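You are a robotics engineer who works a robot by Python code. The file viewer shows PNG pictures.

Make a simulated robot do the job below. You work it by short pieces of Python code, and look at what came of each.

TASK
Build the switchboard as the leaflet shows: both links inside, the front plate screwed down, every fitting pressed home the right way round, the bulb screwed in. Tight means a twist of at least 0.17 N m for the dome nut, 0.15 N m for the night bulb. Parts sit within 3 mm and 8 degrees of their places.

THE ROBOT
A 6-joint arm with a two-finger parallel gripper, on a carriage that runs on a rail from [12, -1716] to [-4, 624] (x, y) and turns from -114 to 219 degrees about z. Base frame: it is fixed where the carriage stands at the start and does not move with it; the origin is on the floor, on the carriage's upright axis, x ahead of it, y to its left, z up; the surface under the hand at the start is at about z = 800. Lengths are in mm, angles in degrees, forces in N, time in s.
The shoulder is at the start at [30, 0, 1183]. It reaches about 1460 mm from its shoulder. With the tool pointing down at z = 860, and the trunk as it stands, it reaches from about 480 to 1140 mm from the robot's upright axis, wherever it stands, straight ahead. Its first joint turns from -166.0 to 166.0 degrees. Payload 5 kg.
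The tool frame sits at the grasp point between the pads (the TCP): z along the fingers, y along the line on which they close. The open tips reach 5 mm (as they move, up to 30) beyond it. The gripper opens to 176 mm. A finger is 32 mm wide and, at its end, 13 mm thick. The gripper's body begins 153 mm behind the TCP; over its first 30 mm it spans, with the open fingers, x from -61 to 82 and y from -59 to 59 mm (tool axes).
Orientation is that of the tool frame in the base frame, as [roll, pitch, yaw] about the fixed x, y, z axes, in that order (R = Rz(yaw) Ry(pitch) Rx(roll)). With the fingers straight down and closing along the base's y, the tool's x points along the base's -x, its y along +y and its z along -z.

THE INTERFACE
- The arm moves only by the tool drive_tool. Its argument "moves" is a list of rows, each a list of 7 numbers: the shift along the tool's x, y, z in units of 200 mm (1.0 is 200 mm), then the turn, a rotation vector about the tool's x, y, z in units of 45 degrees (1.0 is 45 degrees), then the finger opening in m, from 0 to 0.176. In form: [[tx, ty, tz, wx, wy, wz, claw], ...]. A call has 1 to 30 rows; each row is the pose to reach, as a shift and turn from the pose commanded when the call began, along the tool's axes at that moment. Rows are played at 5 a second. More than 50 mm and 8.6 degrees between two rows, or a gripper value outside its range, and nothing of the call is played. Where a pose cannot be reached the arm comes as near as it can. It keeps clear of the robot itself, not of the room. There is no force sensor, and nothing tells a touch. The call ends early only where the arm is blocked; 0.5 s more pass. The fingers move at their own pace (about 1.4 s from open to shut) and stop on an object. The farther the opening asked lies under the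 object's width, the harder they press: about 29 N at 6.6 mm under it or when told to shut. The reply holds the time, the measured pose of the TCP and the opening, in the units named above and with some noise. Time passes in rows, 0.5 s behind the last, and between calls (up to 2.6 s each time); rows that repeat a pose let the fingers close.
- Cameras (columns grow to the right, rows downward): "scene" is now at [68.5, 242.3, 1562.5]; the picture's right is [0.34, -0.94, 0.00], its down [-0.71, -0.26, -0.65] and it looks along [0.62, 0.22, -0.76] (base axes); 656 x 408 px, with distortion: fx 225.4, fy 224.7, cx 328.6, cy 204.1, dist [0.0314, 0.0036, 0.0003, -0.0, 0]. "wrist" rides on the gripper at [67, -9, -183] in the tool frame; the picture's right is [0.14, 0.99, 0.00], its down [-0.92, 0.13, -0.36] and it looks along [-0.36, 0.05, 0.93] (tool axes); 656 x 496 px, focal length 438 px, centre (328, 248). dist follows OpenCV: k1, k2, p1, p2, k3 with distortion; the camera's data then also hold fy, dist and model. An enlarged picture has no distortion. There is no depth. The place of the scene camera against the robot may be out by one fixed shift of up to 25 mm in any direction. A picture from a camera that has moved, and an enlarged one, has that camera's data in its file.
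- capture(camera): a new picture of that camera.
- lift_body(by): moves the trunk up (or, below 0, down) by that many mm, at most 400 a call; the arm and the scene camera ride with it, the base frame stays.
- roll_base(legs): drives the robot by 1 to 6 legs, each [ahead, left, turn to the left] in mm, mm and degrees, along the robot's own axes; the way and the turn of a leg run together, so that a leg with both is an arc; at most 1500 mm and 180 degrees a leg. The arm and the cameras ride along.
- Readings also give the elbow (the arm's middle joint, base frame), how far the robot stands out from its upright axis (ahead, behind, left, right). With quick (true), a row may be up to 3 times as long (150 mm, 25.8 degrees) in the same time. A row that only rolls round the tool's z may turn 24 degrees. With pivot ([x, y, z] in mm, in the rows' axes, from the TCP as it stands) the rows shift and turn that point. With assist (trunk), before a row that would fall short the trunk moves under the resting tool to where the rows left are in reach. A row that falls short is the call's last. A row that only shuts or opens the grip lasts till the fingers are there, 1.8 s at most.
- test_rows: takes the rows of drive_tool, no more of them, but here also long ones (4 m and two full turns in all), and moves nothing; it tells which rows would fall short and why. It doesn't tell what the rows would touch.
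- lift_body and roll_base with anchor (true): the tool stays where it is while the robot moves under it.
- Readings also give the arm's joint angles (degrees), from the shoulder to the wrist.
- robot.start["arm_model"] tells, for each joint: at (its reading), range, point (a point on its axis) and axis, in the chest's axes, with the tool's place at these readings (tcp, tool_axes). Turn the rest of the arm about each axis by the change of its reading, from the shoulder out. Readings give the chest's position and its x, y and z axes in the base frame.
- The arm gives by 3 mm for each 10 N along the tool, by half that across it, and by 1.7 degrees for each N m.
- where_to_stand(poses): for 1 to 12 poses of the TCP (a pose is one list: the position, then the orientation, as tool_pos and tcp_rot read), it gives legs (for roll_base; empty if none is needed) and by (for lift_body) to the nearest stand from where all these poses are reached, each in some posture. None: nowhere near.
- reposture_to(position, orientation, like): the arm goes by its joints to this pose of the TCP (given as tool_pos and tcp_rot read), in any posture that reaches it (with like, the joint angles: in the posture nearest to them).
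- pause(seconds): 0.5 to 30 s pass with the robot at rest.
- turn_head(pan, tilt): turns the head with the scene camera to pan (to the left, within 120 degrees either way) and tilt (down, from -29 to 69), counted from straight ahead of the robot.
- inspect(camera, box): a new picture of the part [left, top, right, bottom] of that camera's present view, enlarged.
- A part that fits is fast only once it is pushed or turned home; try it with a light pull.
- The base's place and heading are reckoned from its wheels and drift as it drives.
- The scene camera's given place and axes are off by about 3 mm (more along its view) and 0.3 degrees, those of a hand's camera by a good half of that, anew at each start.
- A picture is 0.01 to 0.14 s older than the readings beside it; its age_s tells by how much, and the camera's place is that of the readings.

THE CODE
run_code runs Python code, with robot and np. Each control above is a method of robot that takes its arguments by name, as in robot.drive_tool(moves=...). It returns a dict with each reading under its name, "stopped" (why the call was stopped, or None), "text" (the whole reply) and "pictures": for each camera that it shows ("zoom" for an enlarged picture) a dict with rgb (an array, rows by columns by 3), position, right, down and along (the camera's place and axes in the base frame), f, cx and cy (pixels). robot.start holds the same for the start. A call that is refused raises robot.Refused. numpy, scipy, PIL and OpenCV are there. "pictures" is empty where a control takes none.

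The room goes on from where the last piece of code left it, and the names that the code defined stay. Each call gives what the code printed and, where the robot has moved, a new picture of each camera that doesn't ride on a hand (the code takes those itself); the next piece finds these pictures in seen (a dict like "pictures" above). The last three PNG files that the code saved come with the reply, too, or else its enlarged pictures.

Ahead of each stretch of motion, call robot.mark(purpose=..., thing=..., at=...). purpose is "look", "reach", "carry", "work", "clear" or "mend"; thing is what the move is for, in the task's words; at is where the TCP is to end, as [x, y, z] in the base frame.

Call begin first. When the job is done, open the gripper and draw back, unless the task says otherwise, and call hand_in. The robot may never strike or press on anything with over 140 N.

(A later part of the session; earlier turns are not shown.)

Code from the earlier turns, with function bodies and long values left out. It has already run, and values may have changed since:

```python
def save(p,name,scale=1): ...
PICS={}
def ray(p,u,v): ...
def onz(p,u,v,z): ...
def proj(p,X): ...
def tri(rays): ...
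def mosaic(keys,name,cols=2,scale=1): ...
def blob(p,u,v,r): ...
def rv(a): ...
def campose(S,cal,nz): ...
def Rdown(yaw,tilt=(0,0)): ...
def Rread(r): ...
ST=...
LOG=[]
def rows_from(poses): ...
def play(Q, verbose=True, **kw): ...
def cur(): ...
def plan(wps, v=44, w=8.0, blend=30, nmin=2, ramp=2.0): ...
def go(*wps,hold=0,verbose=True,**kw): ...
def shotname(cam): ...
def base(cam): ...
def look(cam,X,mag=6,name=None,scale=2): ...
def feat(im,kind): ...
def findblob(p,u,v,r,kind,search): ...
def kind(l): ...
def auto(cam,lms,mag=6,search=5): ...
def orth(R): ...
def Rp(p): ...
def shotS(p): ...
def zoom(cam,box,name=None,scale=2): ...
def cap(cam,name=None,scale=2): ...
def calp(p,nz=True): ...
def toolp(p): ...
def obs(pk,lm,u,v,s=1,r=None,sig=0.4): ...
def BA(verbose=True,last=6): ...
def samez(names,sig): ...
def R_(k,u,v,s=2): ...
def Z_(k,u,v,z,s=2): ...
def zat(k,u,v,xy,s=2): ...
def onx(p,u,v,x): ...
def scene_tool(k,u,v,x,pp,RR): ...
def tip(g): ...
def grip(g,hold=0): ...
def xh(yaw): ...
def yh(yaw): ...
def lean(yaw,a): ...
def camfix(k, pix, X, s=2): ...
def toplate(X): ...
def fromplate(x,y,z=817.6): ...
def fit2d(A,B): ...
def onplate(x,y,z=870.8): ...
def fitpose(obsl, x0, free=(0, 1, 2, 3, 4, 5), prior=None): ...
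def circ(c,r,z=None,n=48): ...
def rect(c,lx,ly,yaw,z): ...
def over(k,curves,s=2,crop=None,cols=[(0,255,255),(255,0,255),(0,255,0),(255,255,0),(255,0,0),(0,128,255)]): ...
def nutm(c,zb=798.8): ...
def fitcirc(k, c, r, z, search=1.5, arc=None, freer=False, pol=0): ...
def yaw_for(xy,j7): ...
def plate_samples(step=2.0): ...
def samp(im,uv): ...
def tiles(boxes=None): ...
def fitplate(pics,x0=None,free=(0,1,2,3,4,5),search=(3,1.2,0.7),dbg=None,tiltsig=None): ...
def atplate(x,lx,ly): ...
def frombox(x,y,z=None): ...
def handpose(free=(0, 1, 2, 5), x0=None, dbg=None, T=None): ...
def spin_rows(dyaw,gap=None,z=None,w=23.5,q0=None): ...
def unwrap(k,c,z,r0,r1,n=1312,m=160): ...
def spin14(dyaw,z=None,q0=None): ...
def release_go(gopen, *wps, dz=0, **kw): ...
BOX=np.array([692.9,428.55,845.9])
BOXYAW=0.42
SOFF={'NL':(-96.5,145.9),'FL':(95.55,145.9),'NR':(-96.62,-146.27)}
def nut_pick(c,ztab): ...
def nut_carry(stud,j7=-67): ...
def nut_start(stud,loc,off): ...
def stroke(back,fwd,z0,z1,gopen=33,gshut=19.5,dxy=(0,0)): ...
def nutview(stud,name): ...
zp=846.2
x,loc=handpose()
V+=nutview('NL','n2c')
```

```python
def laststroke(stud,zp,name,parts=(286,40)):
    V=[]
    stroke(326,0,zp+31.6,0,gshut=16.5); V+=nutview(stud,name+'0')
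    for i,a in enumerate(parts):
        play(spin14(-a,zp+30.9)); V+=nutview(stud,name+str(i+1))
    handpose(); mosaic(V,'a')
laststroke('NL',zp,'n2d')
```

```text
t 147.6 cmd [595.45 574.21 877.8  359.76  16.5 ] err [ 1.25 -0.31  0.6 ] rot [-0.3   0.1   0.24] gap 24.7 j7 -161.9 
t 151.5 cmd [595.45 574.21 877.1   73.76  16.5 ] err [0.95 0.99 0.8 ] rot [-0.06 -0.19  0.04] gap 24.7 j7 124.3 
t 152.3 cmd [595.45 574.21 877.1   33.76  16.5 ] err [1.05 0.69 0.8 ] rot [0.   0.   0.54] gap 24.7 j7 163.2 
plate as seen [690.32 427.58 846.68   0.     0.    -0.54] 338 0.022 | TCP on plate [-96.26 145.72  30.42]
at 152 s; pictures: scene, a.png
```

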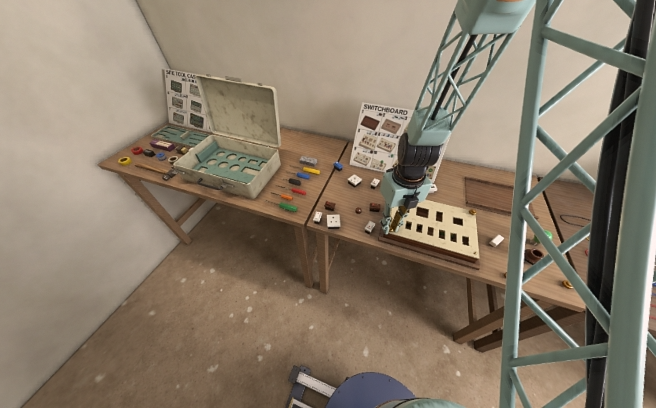

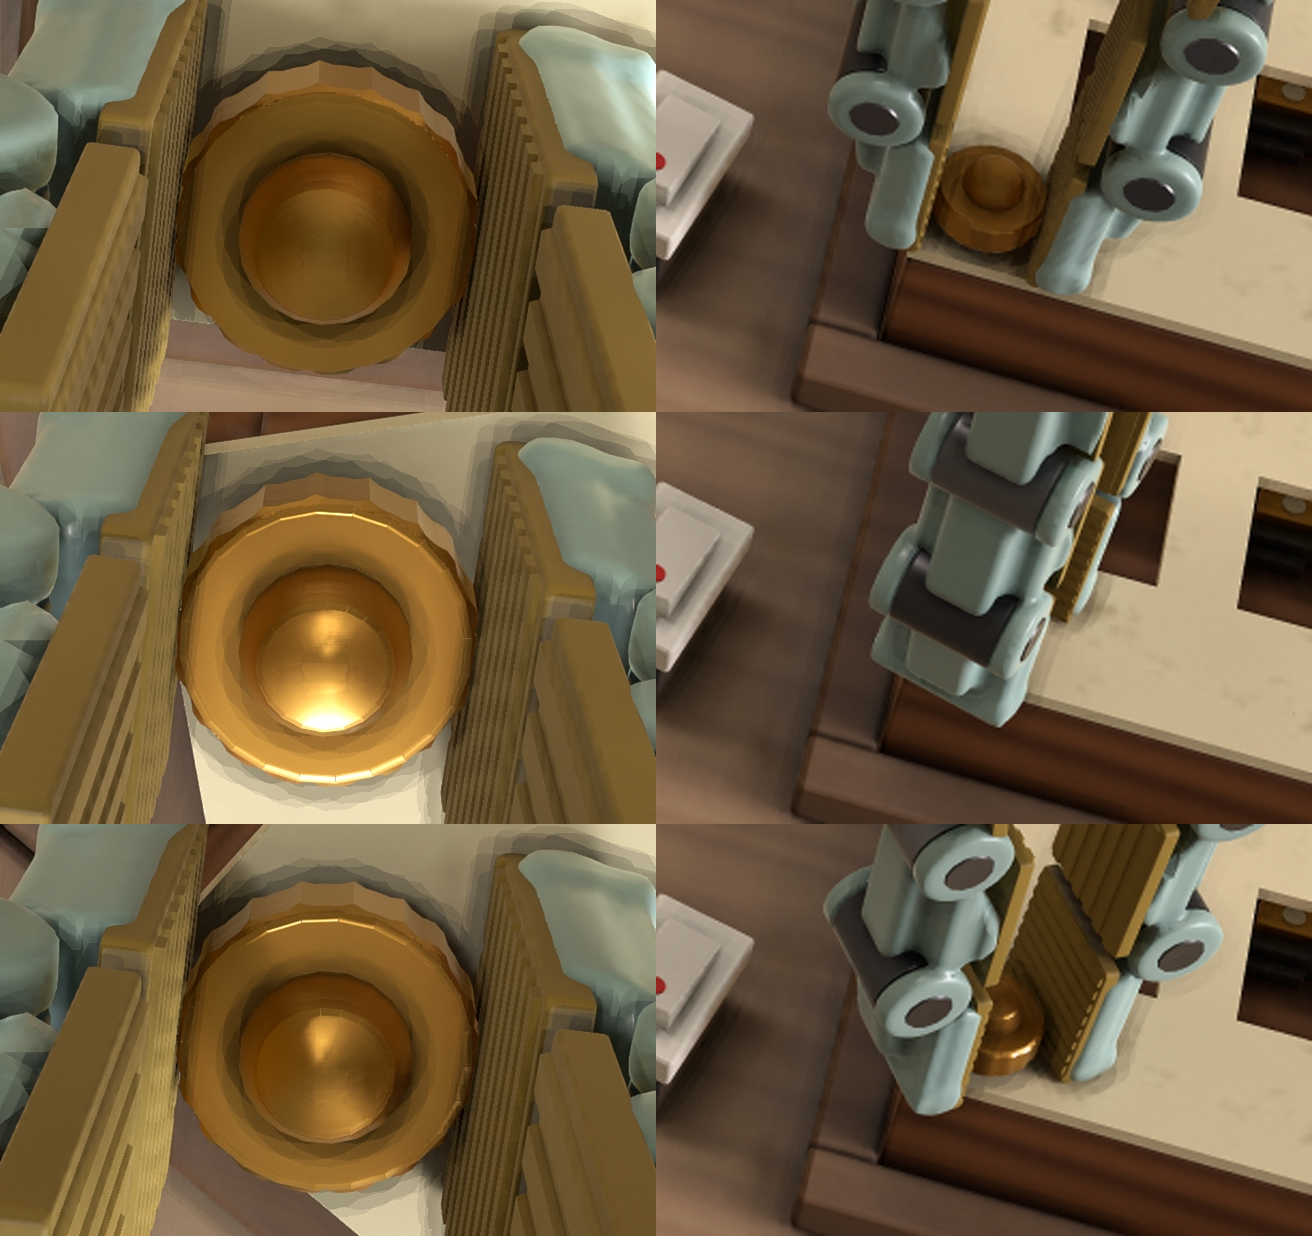

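```python
def scenefit():
    return fitplate([look('scene',BOX,5.5)],x0=[BOX[0]+0.4,BOX[1],846.9,0,0,BOXYAW],free=(0,1,2,5),search=(4,2,1.2,0.7))
sf=scenefit(); print(sf); print('lag deg',sf[0][5]-ST['fit'][5],'-> Nm',(sf[0][5]-ST['fit'][5])/1.7)
for L in LOG[-16:]: print(L['t'],L['cmd'][3].round(1),L['er'],L['j'][[0,6]],round(180-L['j'][6]-L['j'][0]-L['cmd'][3],2))
```

```text
(array([692.22, 428.55, 846.68,   0.  ,   0.  ,   0.09]), 503, 0.028)
lag deg 0.6304166387010188 -> Nm 0.37083331688295224
68.1 12.0 [ 0.08  0.12 -0.32] [  8.5 159.8] -0.32
77.2 12.0 [ 0.1   0.02 -0.22] [  8.5 159.8] -0.32
86.5 12.0 [0.1  0.02 0.08] [  8.5 159.3] 0.18
96.0 12.0 [ 0.1   0.02 -0.02] [  8.6 159.3] 0.08
99.3 12.0 [0.13 0.34 0.38] [  8.5 159.1] 0.38
103.3 92.0 [ 0.2   0.01 -0.1 ] [17.2 70.3] 0.5
104.5 92.0 [ 0.2   0.01 -0.1 ] [17.2 70.3] 0.5
105.7 92.0 [ 0.2   0.01 -0.2 ] [17.2 70.3] 0.5
111.2 263.8 [ 0.29 -0.13 -0.16] [-17.2 -67.4] 0.84
115.2 33.8 [ 0.08  0.06 -0.06] [-17.3 163.3] 0.24
124.3 33.8 [-0.08  0.31 -0.16] [-17.4 163.6] 0.04
133.6 33.8 [-0.03  0.22 -0.16] [-17.4 164.4] -0.76
142.6 33.8 [-0.06  0.08  0.04] [-17.4 163.7] -0.06
147.6 359.8 [-0.3   0.1   0.24] [ -17.5 -161.9] -0.36
151.5 73.8 [-0.06 -0.19  0.04] [-17.5 124.3] -0.56
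152.3 33.8 [0.   0.   0.54] [-17.4 163.2] 0.44
at 152 s; pictures: 370_zoom.png
```

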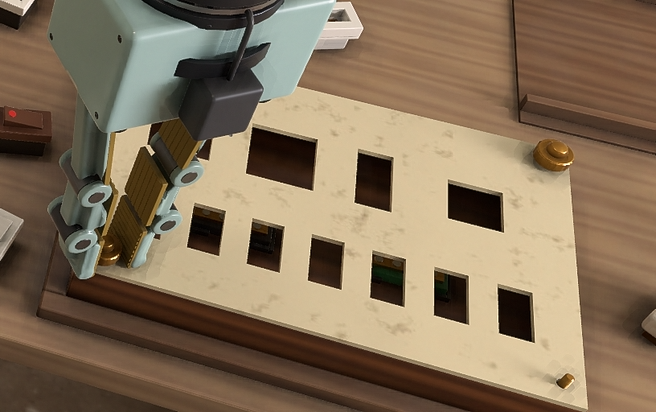

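```python
def goto_nut(c,yaw,name):
    p=ST['p'].copy(); ya=ST['yaw']
    robot.mark(purpose='reach',thing='dome nut',at=[c[0],c[1],830])
    release_go(35,[p[0],p[1],912,ya+4],[c[0],c[1],912,yaw-4],[c[0],c[1],858,yaw],blend=22)
    PICS[name]=look('wrist',c,6,'a')
goto_nut(np.array([575.3,162.6,809]),140,'N2h')
cap('wrist','b'); sf=scenefit(); print(sf)
```

```text
t 156.4 cmd [575.3 162.6 858.  140.   35. ] err [ 0.2 -0.7  1.7] rot [-0.09  0.21  0.  ] gap 34.4 j7 17.7 
(array([692.17, 428.76, 846.88,   0.  ,   0.  ,   0.09]), 611, 0.029)
at 156 s; pictures: scene, a.png, b.png
```

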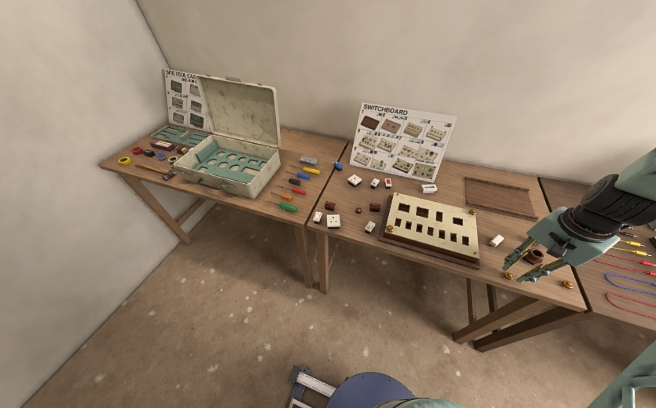

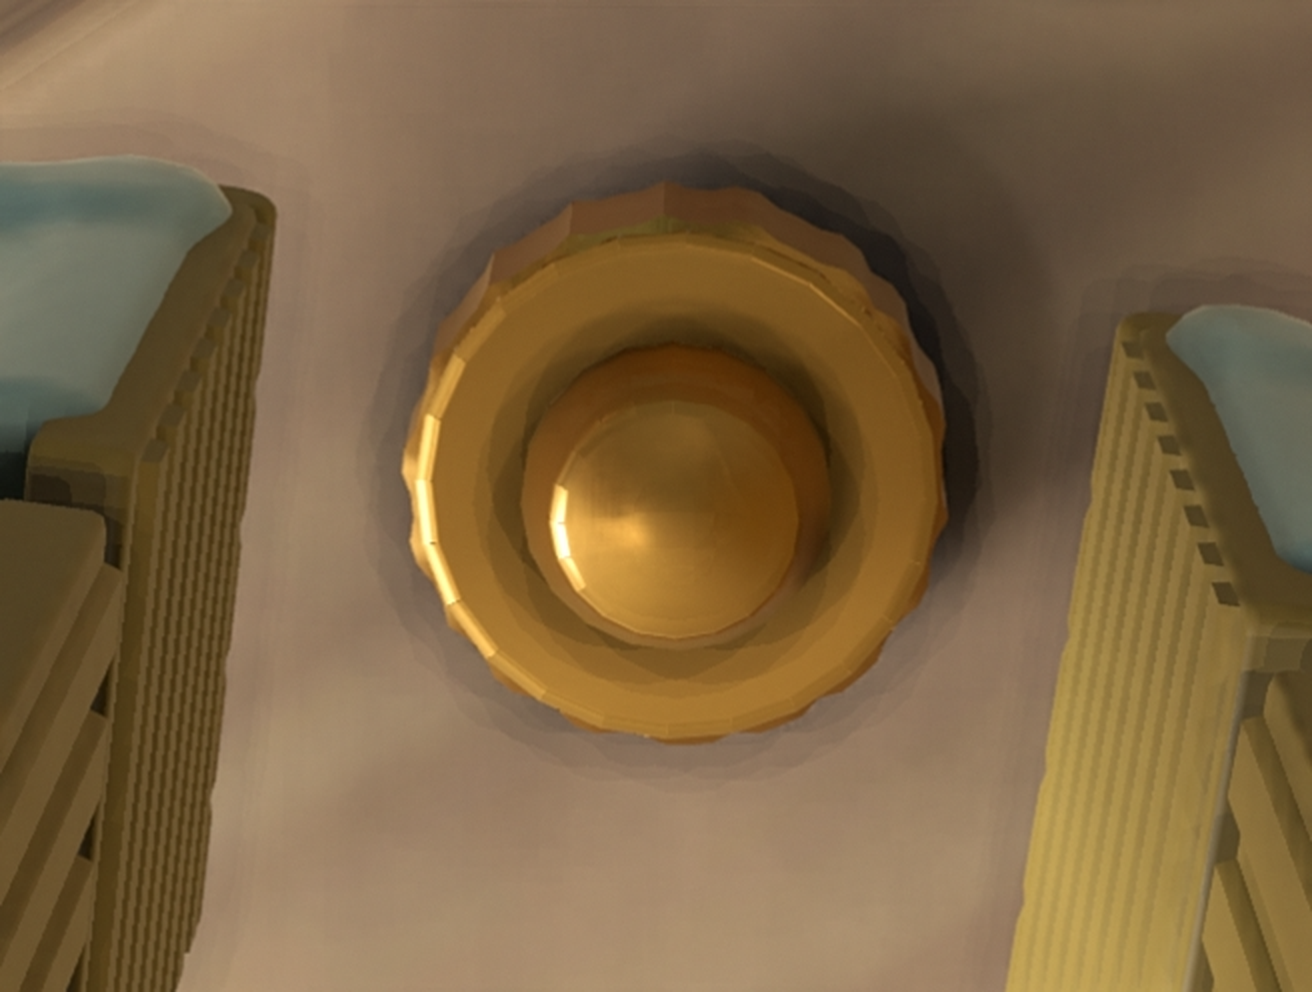

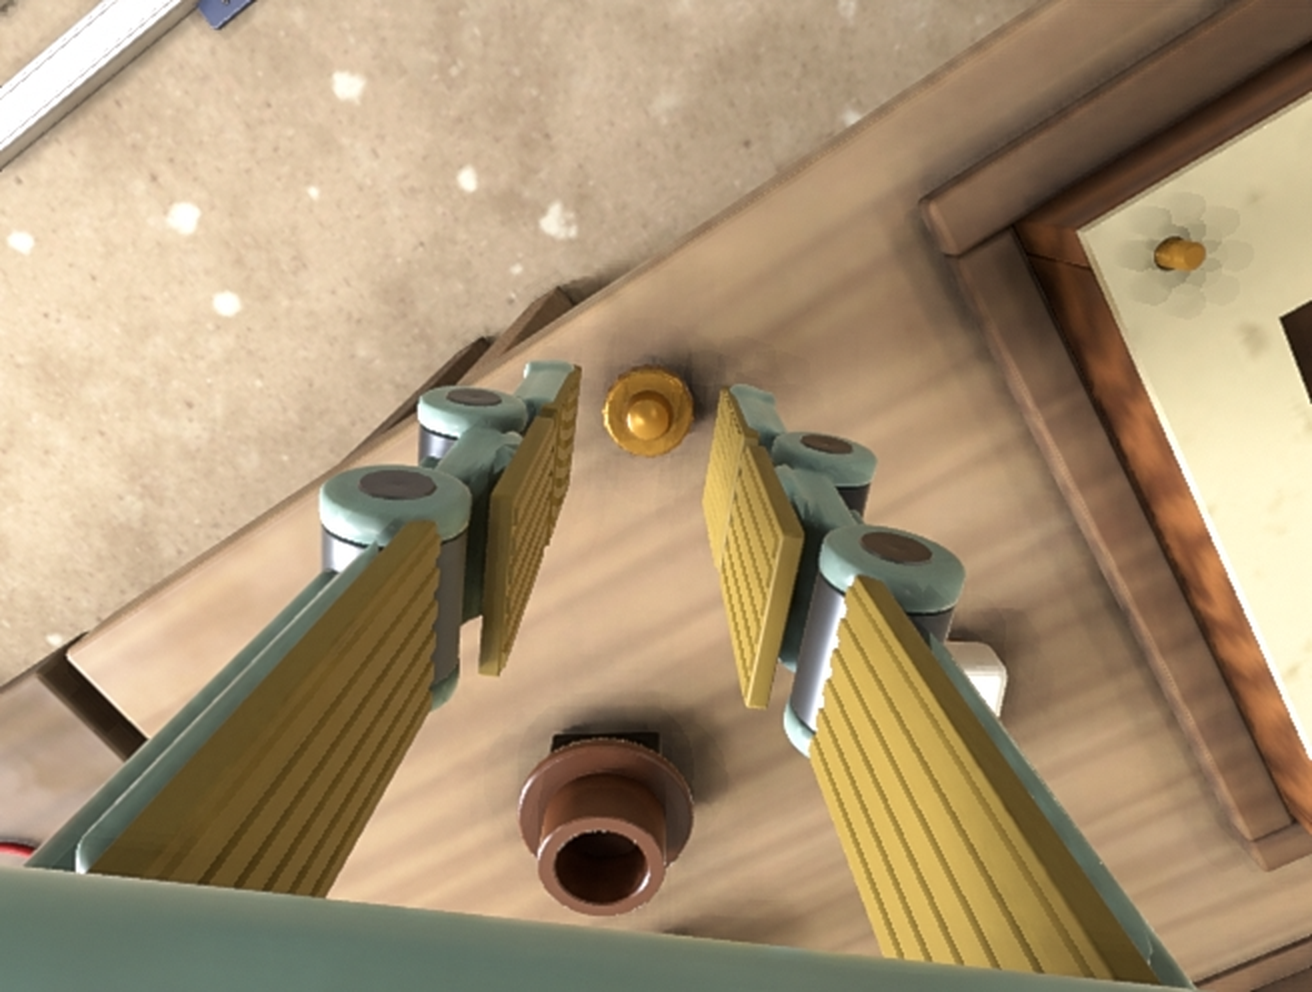

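```python
PICS['W50h']=zoom('wrist',[228,350,378,464])
BOX=np.array([692.1,428.8,846.3]); BOXYAW=0.09
c=Z_('N2h',676,485,809); print(c)
nut_pick(c,798.9)
nut_carry('FL')
x,loc=handpose(); PICS['N2c']=zoom('wrist',[267,180,377,263],'a')
```

```text
[575.38 163.59 809.  ]
t 157.8 cmd [575.38 163.59 829.8  140.    33.  ] err [0.42 0.41 2.1 ] rot [ 0.08 -0.06 -0.1 ] gap 32.5 j7 16.4 
t 158.8 cmd [575.38 163.59 829.8  140.    19.5 ] err [0.22 0.41 2.2 ] rot [ 0.08 -0.06 -0.1 ] gap 24.7 j7 16.4 
t 162.9 cmd [787.42 574.85 892.   259.94  19.5 ] err [ 0.58 -0.05 -0.1 ] rot [ 0.1  -0.02  0.06] gap 24.7 j7 -67.1 
plate as seen [691.67 430.04 847.26   0.     0.    -0.12] 262 0.022 | TCP on plate [ 95.45 145.    44.74]
at 163 s; pictures: scene, a.png
```

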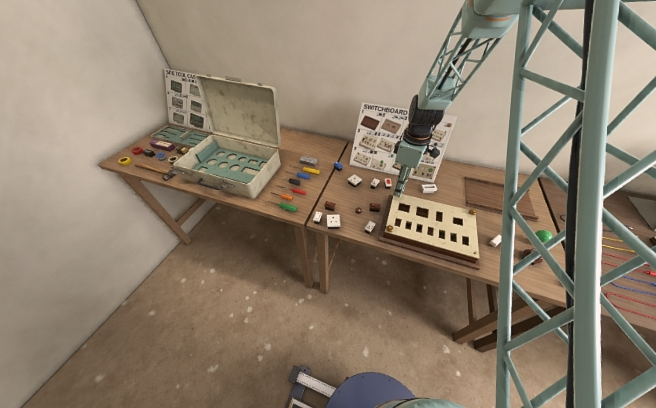

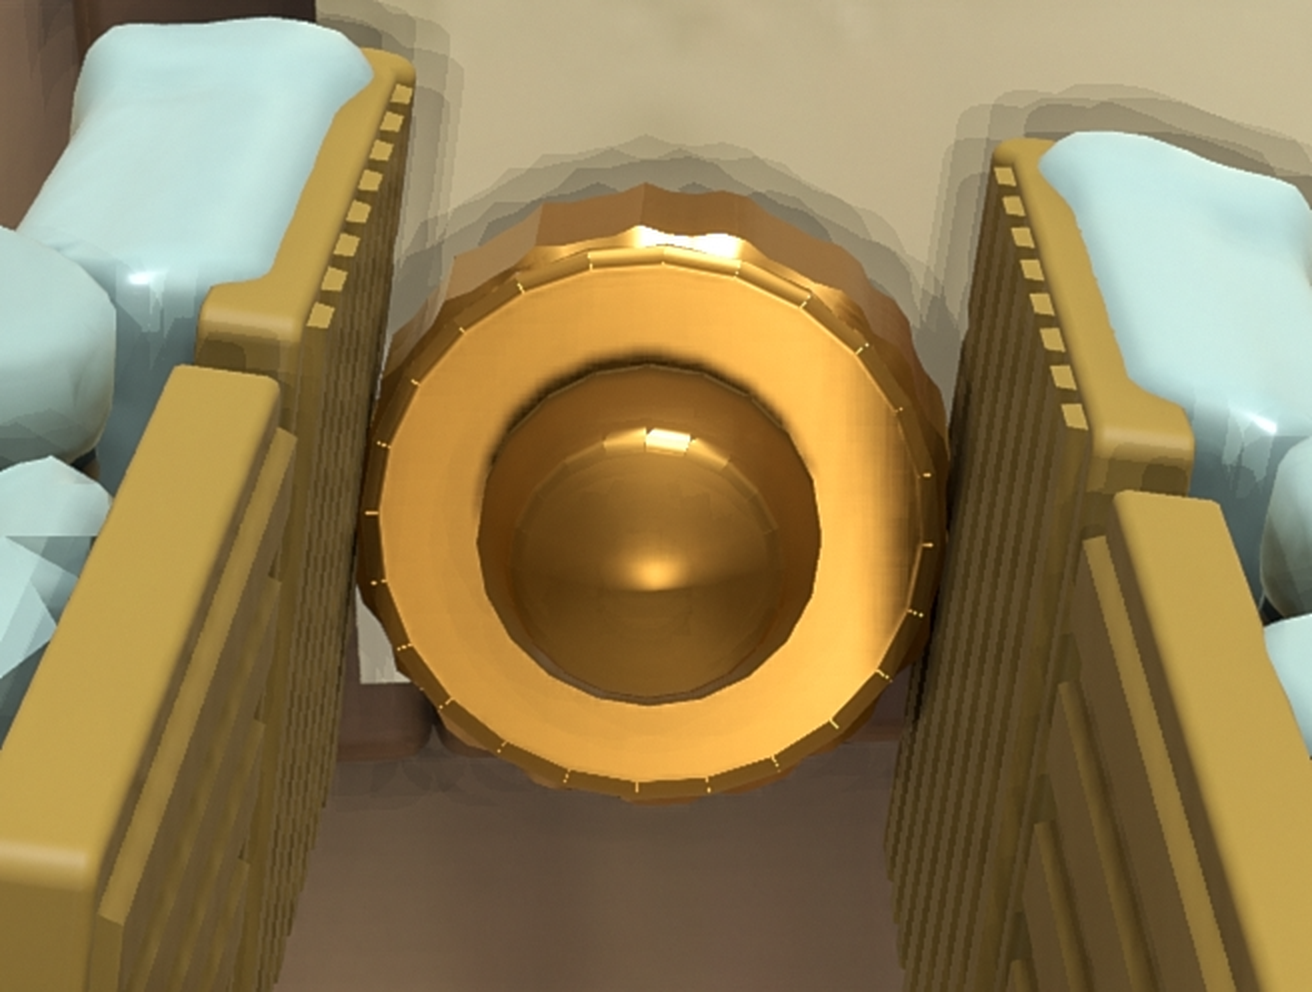

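```python
def nut_run(stud,loc,off,name):
    V=[]
    nut_start(stud,loc,off); x,loc=handpose(); V+=nutview(stud,name+'a'); mosaic(V,'a')
    assert loc[2]<36.3 and 22.5<LOG[-1]['gap']<25.3
    zp=846.5; d=np.clip((rv([0,0,BOXYAW])@[*(np.array(SOFF[stud])-loc[:2]),0])[:2]*0.5,-0.5,0.5)
    for n,(a,b) in zip('bcd',[(34.1,32.8),(32.9,31.6),(31.8,30.6)]):
        stroke(326,326,zp+a,zp+b,dxy=d); d=(0,0); x,loc=handpose(); V+=nutview(stud,name+n); mosaic(V[-6:],'b')
        assert loc[2]<b+1.6 and 22.5<LOG[-1]['gap']<25.3
    return zp
zp=nut_run('FL',loc,-0.2,'n3')
```

```text
t 167.2 cmd [787.52 575.75 880.96  29.94  19.5 ] err [ 0.48 -1.45  1.44] rot [-0.27  0.07 -0.54] gap 24.4 j7 164.0 
plate as seen [693.28 429.15 845.26   0.     0.     0.57] 240 0.022 | TCP on plate [ 95.69 145.65  35.7 ]
t 176.3 cmd [787.45 575.87 879.3   29.94  19.5 ] err [ 0.55 -0.37  0.5 ] rot [-0.14  0.04 -0.34] gap 23.1 j7 163.9 
plate as seen [692.88 429.3  846.72   0.     0.     0.51] 217 0.022 | TCP on plate [ 95.87 145.72  32.58]
t 185.4 cmd [787.45 575.87 878.1   29.94  19.5 ] err [-1.05 -0.87 -0.7 ] rot [-0.24  0.21 -0.54] gap 23.1 j7 164.3 
plate as seen [694.72 429.34 846.31   0.     0.     0.82] 221 0.047 | TCP on plate [ 94.81 145.19  31.79]
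t 194.6 cmd [787.45 575.87 877.1   29.94  19.5 ] err [-1.15 -0.57  1.5 ] rot [-0.1   0.17 -0.14] gap 23.1 j7 163.8 
plate as seen [693.34 429.5  846.52   0.     0.     0.52] 209 0.024 | TCP on plate [ 95.42 145.52  30.58]
at 195 s; pictures: scene, a.png, b.png
```

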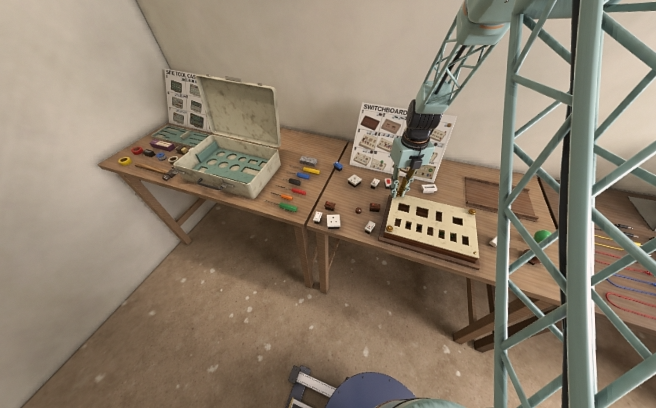

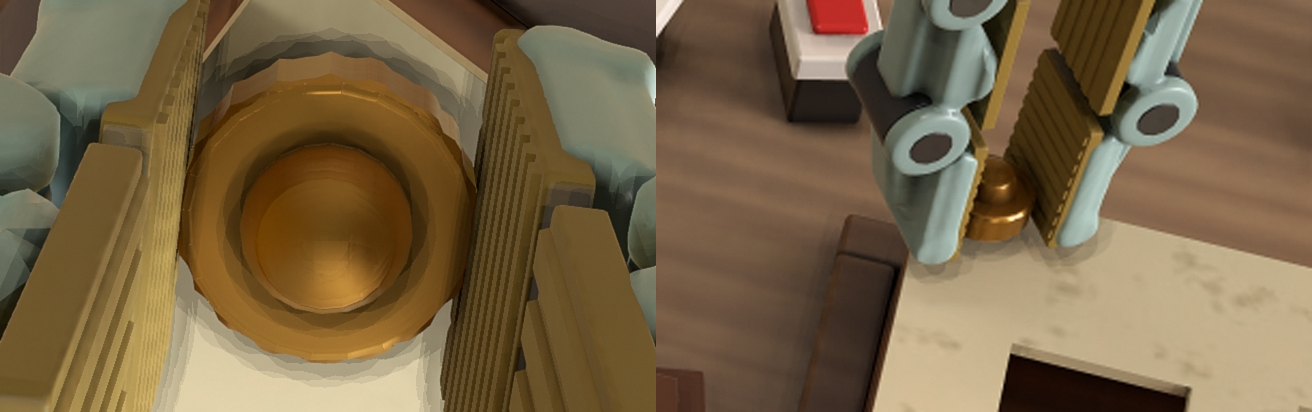

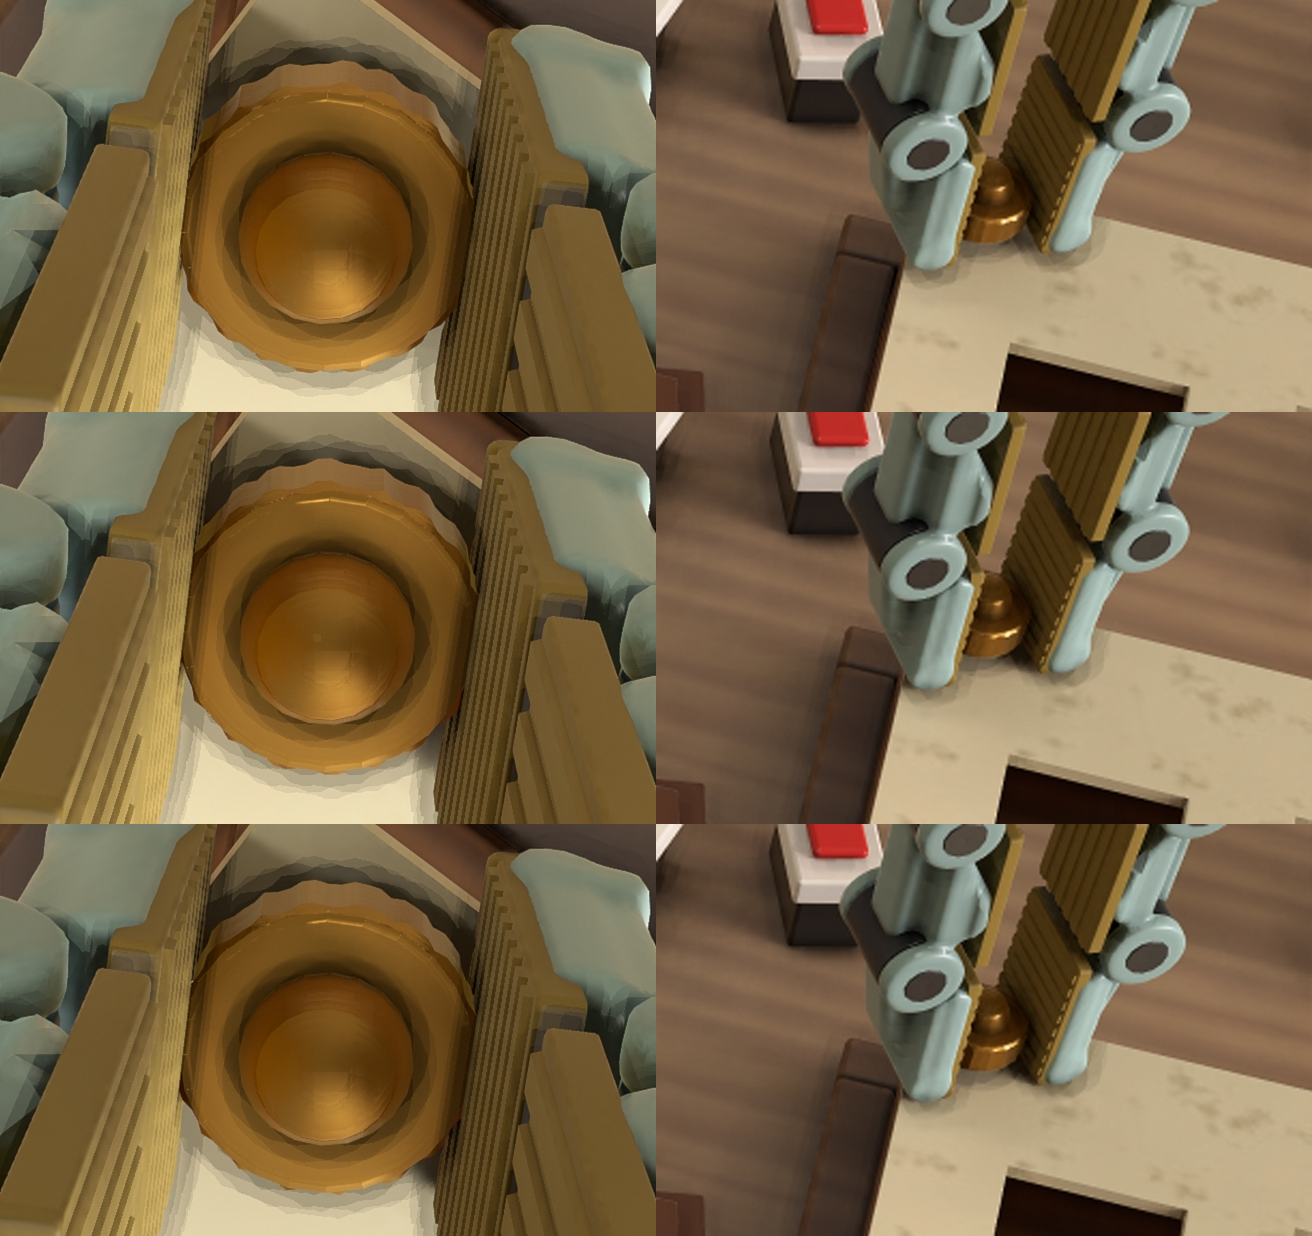

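```python
def lag():
    x,loc=handpose(); s=scenefit()[0]; print('scene',s,'lag',round(s[5]-x[5],2)); return s[5]-x[5]
def laststroke(stud,zp,name,back=326,fwd=326):
    stroke(back,0,zp+31.4,0,gshut=16); V=nutview(stud,name+'0')
    play(spin14(-fwd,zp+30.7)); V+=nutview(stud,name+'1'); mosaic(V,'a'); return lag()
s=scenefit()[0]; print('before',s,s[5]-ST['fit'][5])
laststroke('FL',zp,'n3e')
```

```text
before [692.42 429.7  846.75   0.     0.     0.38] -0.1336101091738714
t 199.6 cmd [787.45 575.87 877.9  355.94  16.  ] err [-0.45  0.63  0.3 ] rot [-0.09  0.21  0.16] gap 24.6 j7 -162.7 
t 203.7 cmd [787.45 575.87 877.2   29.94  16.  ] err [0.35 0.23 0.7 ] rot [-0.19  0.12  0.26] gap 23.2 j7 163.4 
plate as seen [691.38 430.38 846.77   0.     0.    -0.11] 207 0.018 | TCP on plate [ 95.78 145.68  30.43]
scene [691.96 429.51 846.69   0.     0.     0.3 ] lag 0.41
at 204 s; pictures: scene, a.png
```

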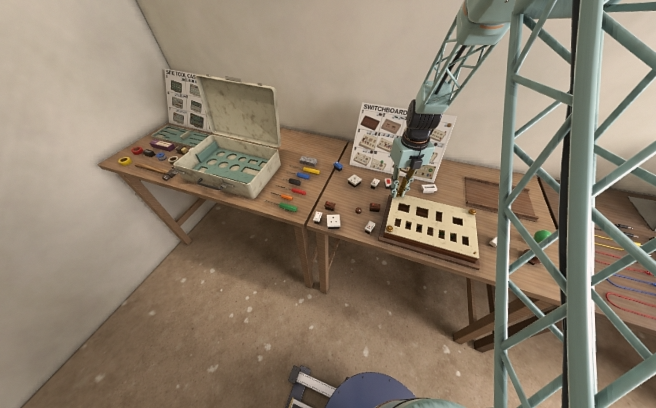

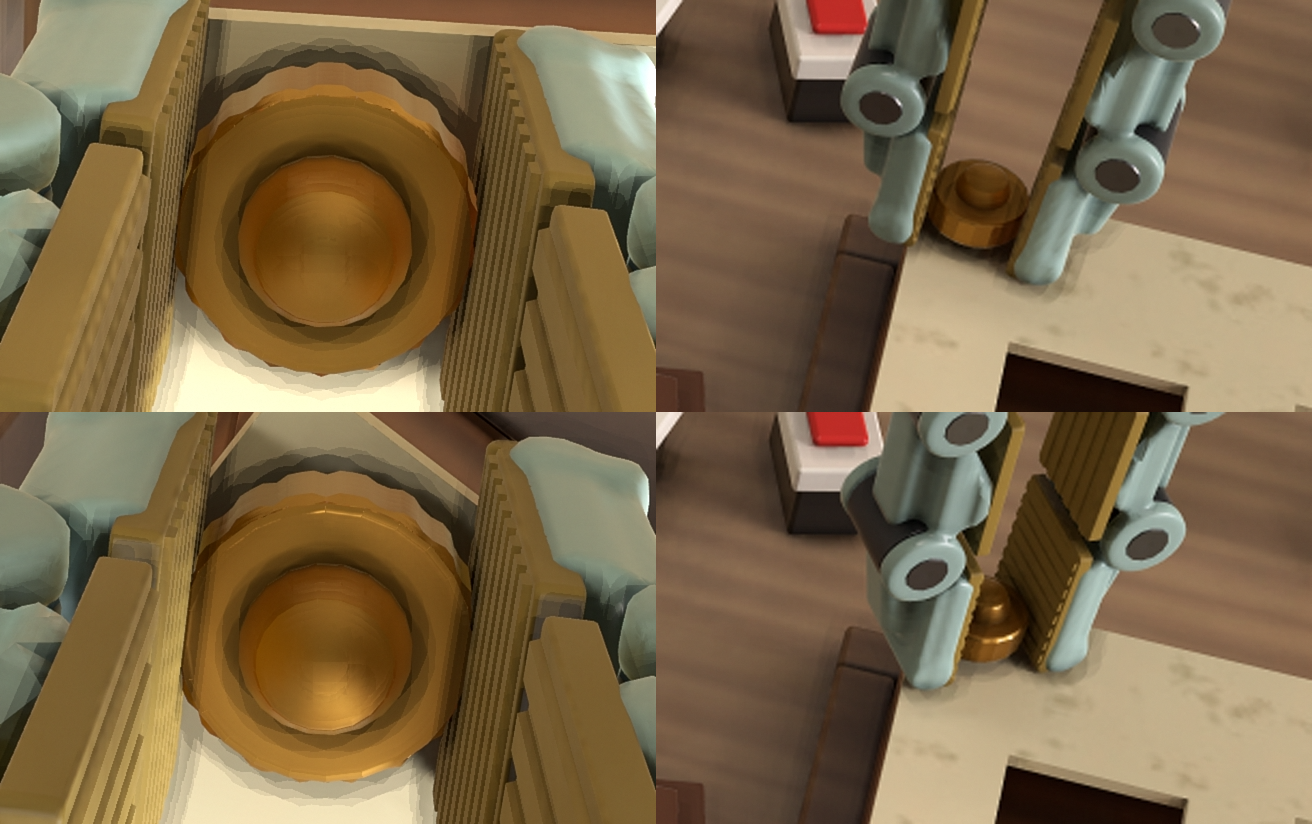

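```python
stroke(45,20,zp+30.9,zp+30.8,gshut=16); V=nutview('FL','n3f'); mosaic(V,'a'); lag()
```

```text
t 206.6 cmd [787.45 575.87 877.3   54.94  16.  ] err [-1.35  0.73  1.1 ] rot [-0.14 -0.02  0.46] gap 23.2 j7 138.1 
plate as seen [691.24 430.63 847.25   0.     0.    -0.18] 215 0.037 | TCP on plate [ 95.75 145.54  30.05]
scene [691.95 429.6  846.79   0.     0.     0.28] lag 0.46
at 207 s; pictures: scene, a.png
```

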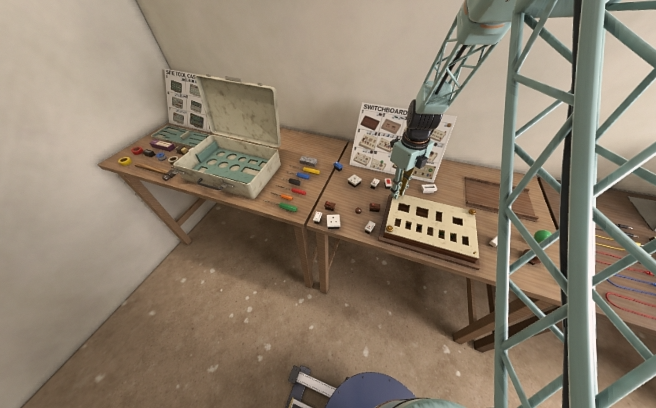

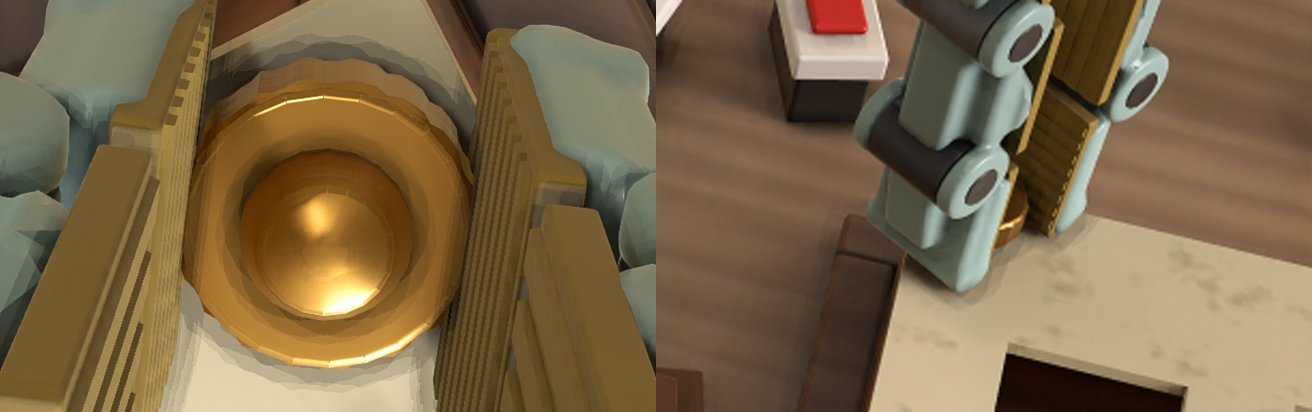

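```python
play(spin14(-25)); V+=nutview('FL','n3g'); mosaic(V,'a'); lag()
```

```text
t 207.5 cmd [787.45 575.87 877.3   29.94  16.  ] err [-1.35  0.63  1.  ] rot [-0.09 -0.05  0.46] gap 23.2 j7 163.1 
plate as seen [690.98 430.75 846.94   0.     0.    -0.31] 213 0.021 | TCP on plate [ 95.68 145.64  30.36]
scene [692.06 429.48 846.76   0.     0.     0.28] lag 0.59
at 207 s; pictures: scene, a.png
```

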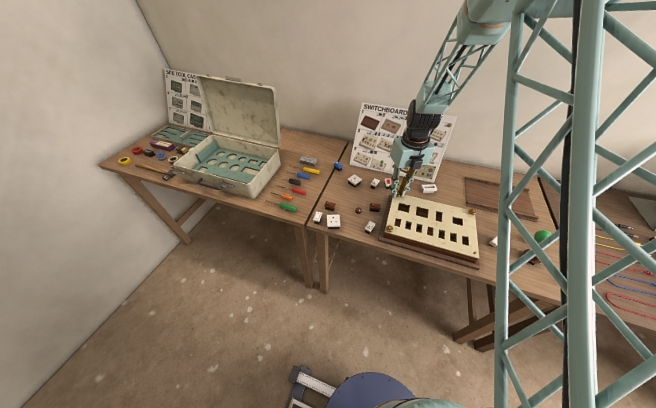

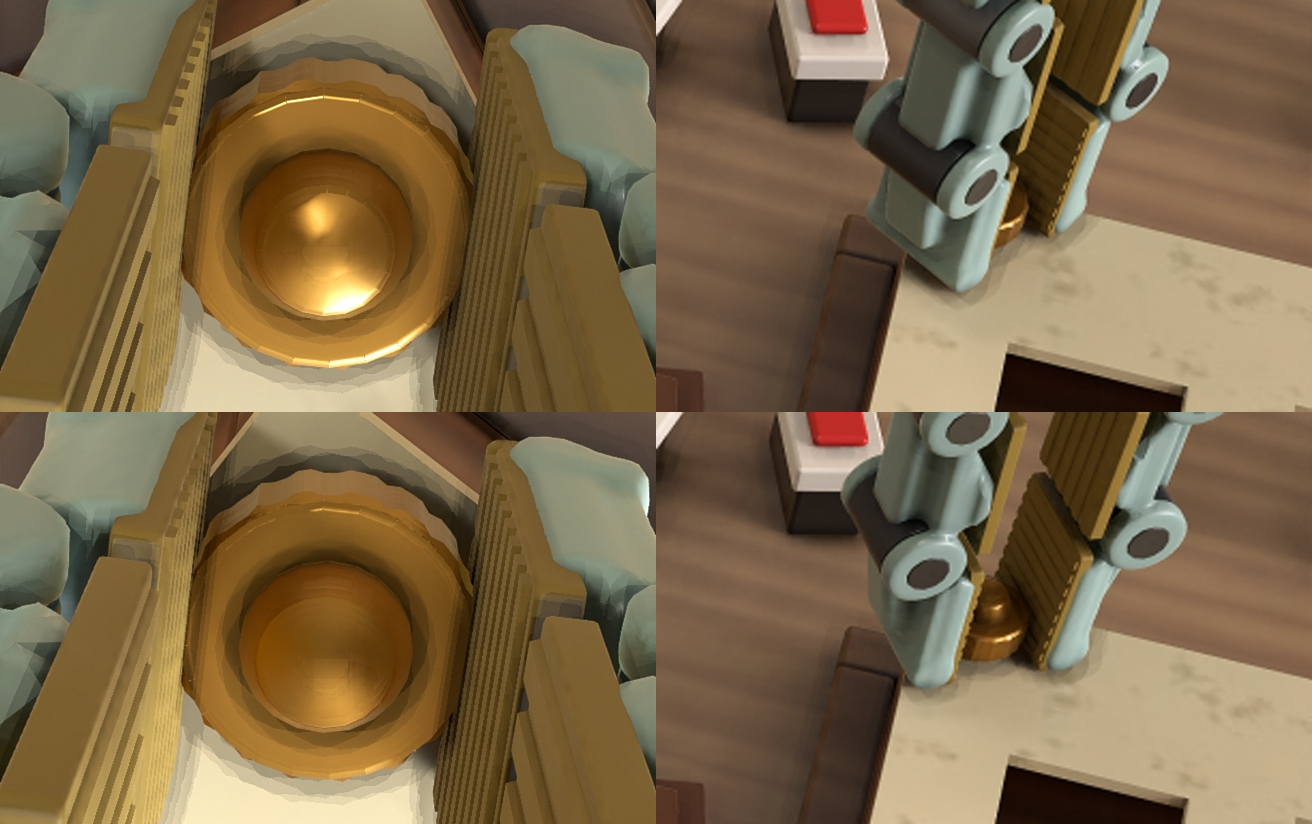

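```python
goto_nut(np.array([610.3,-4.5,809]),190,'N3h')
cap('wrist','b'); sf=scenefit(); print(sf)
```

```text
t 213.1 cmd [610.3  -4.5 858.  190.   35. ] err [-1.5  0.7  2.8] rot [ 0.02 -0.1  -0.  ] gap 35.5 j7 -44.7 
(array([692.3 , 429.4 , 846.44,   0.  ,   0.  ,   0.31]), 612, 0.03)
at 213 s; pictures: scene, a.png, b.png
```

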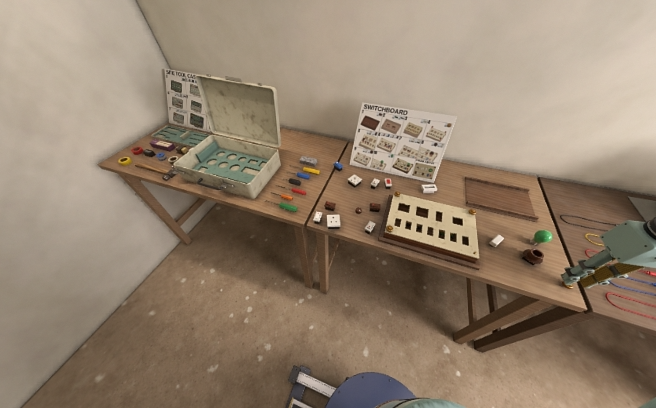

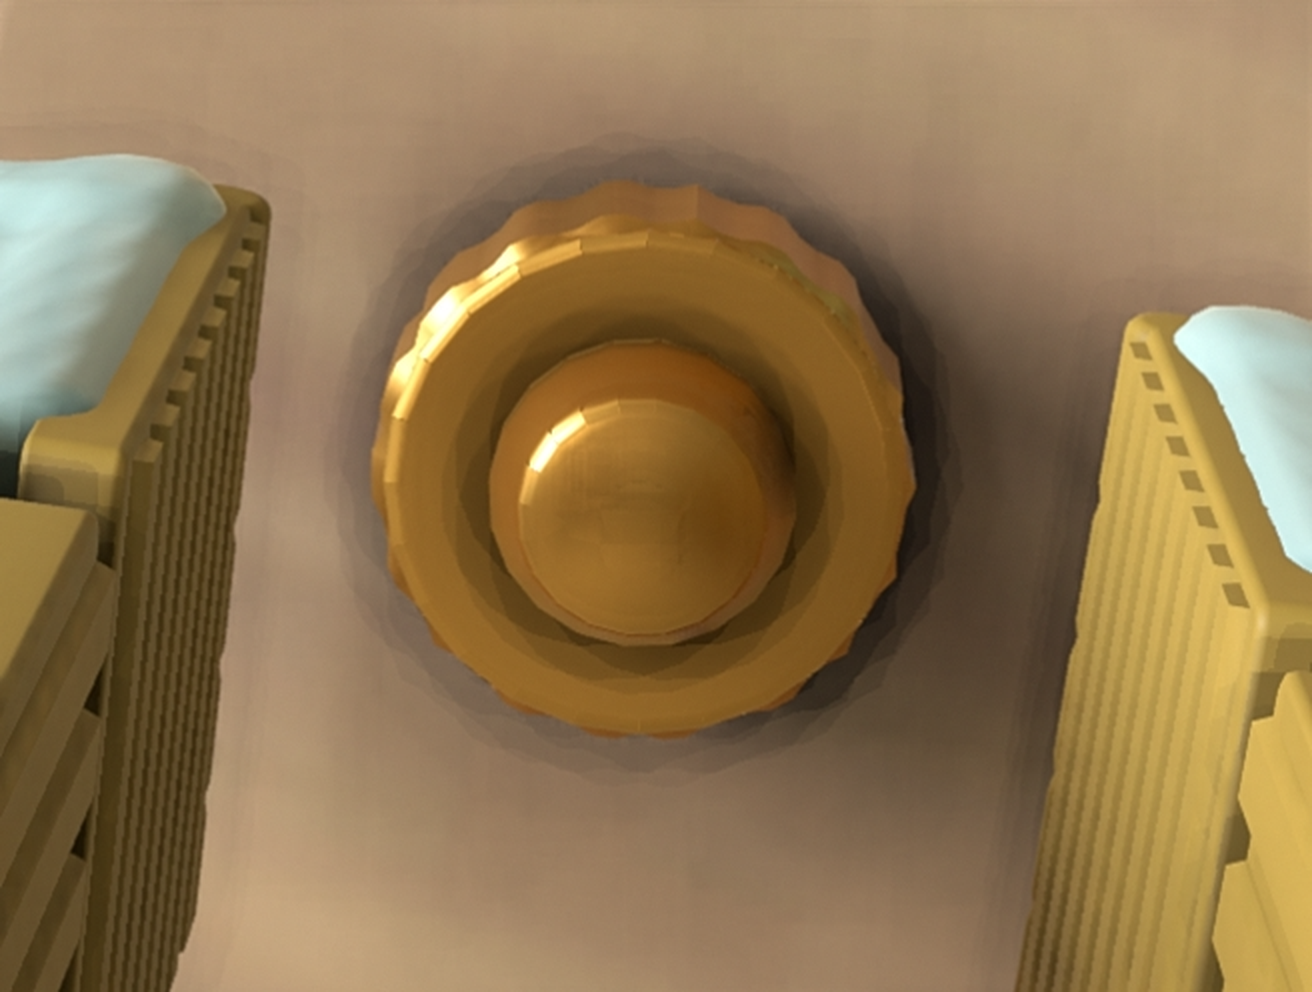

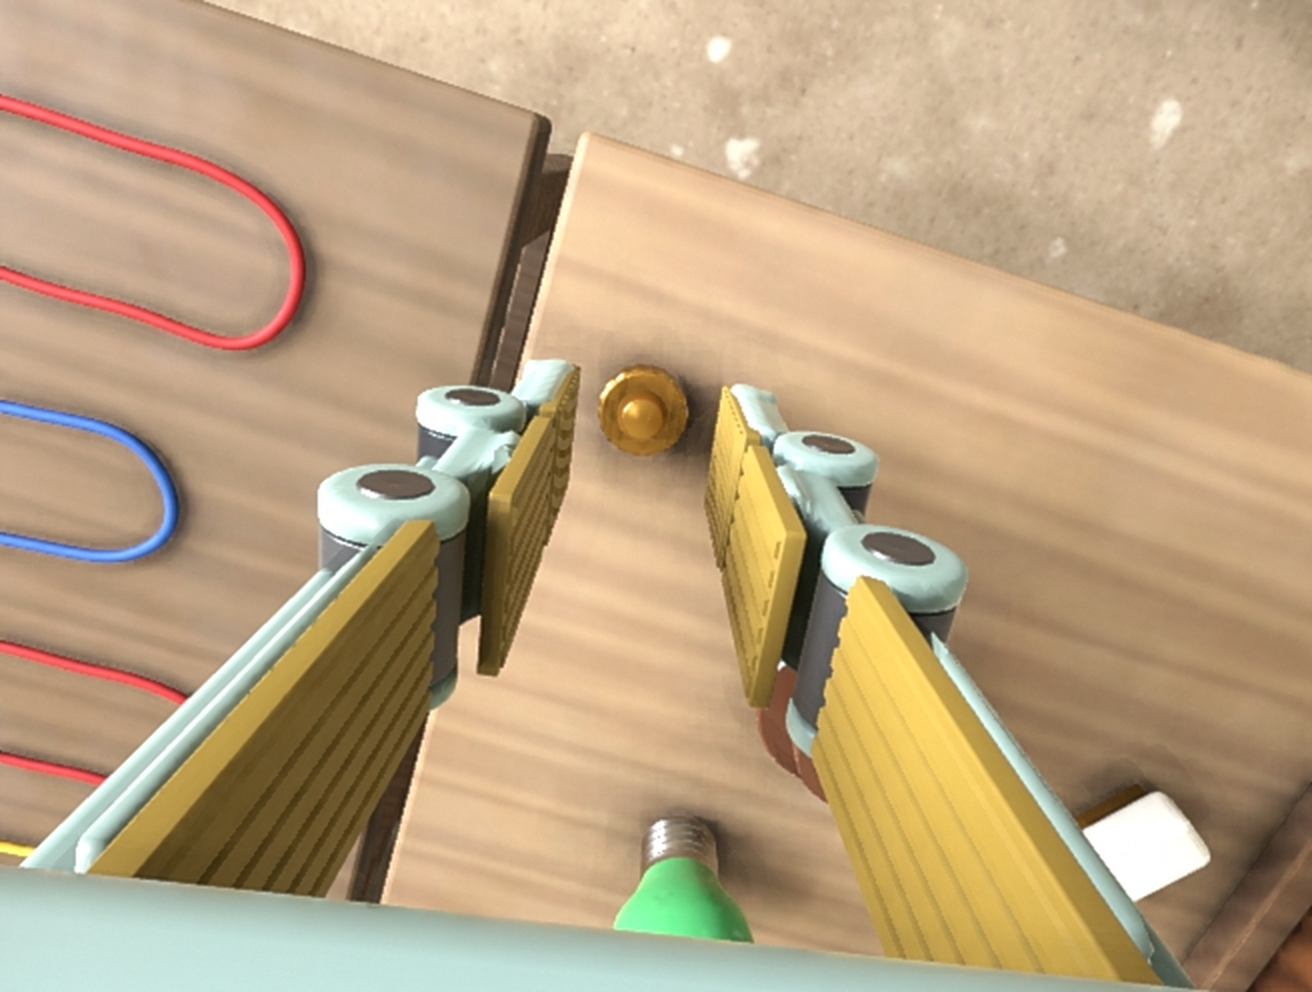

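```python
PICS['W62b']=zoom('wrist',[285,392,395,475]);PICS['W62f']=zoom('wrist',[520,375,630,458])
BOX=np.array([692.0,429.5,846.4]); BOXYAW=0.3
c=Z_('N3h',642.5,482,808.7); print(c)
nut_pick(c,798.6)
nut_carry('NR',j7=-127)
x,loc=handpose(); PICS['N3c']=zoom('wrist',[267,180,377,263],'a'); mosaic(['W62b','W62f'],'b')
```

```text
[610.    -5.28 808.7 ]
t 214.3 cmd [610.    -5.28 829.5  190.    33.  ] err [0.3  1.48 0.7 ] rot [ 0.1   0.02 -0.  ] gap 33.7 j7 -44.8 
t 215.4 cmd [610.    -5.28 829.5  190.    19.5 ] err [-0.   -0.12  2.9 ] rot [ 0.  0. -0.] gap 24.6 j7 -44.7 
t 219.1 cmd [596.15 282.73 892.   296.5   19.5 ] err [ 0.05 -0.13  1.3 ] rot [ 0.13 -0.04  0.1 ] gap 24.6 j7 -128.2 
plate as seen [691.79 429.69 846.42   0.     0.     0.28] 287 0.016 | TCP on plate [ -96.35 -146.5    45.58]
at 219 s; pictures: scene, a.png, b.png
```

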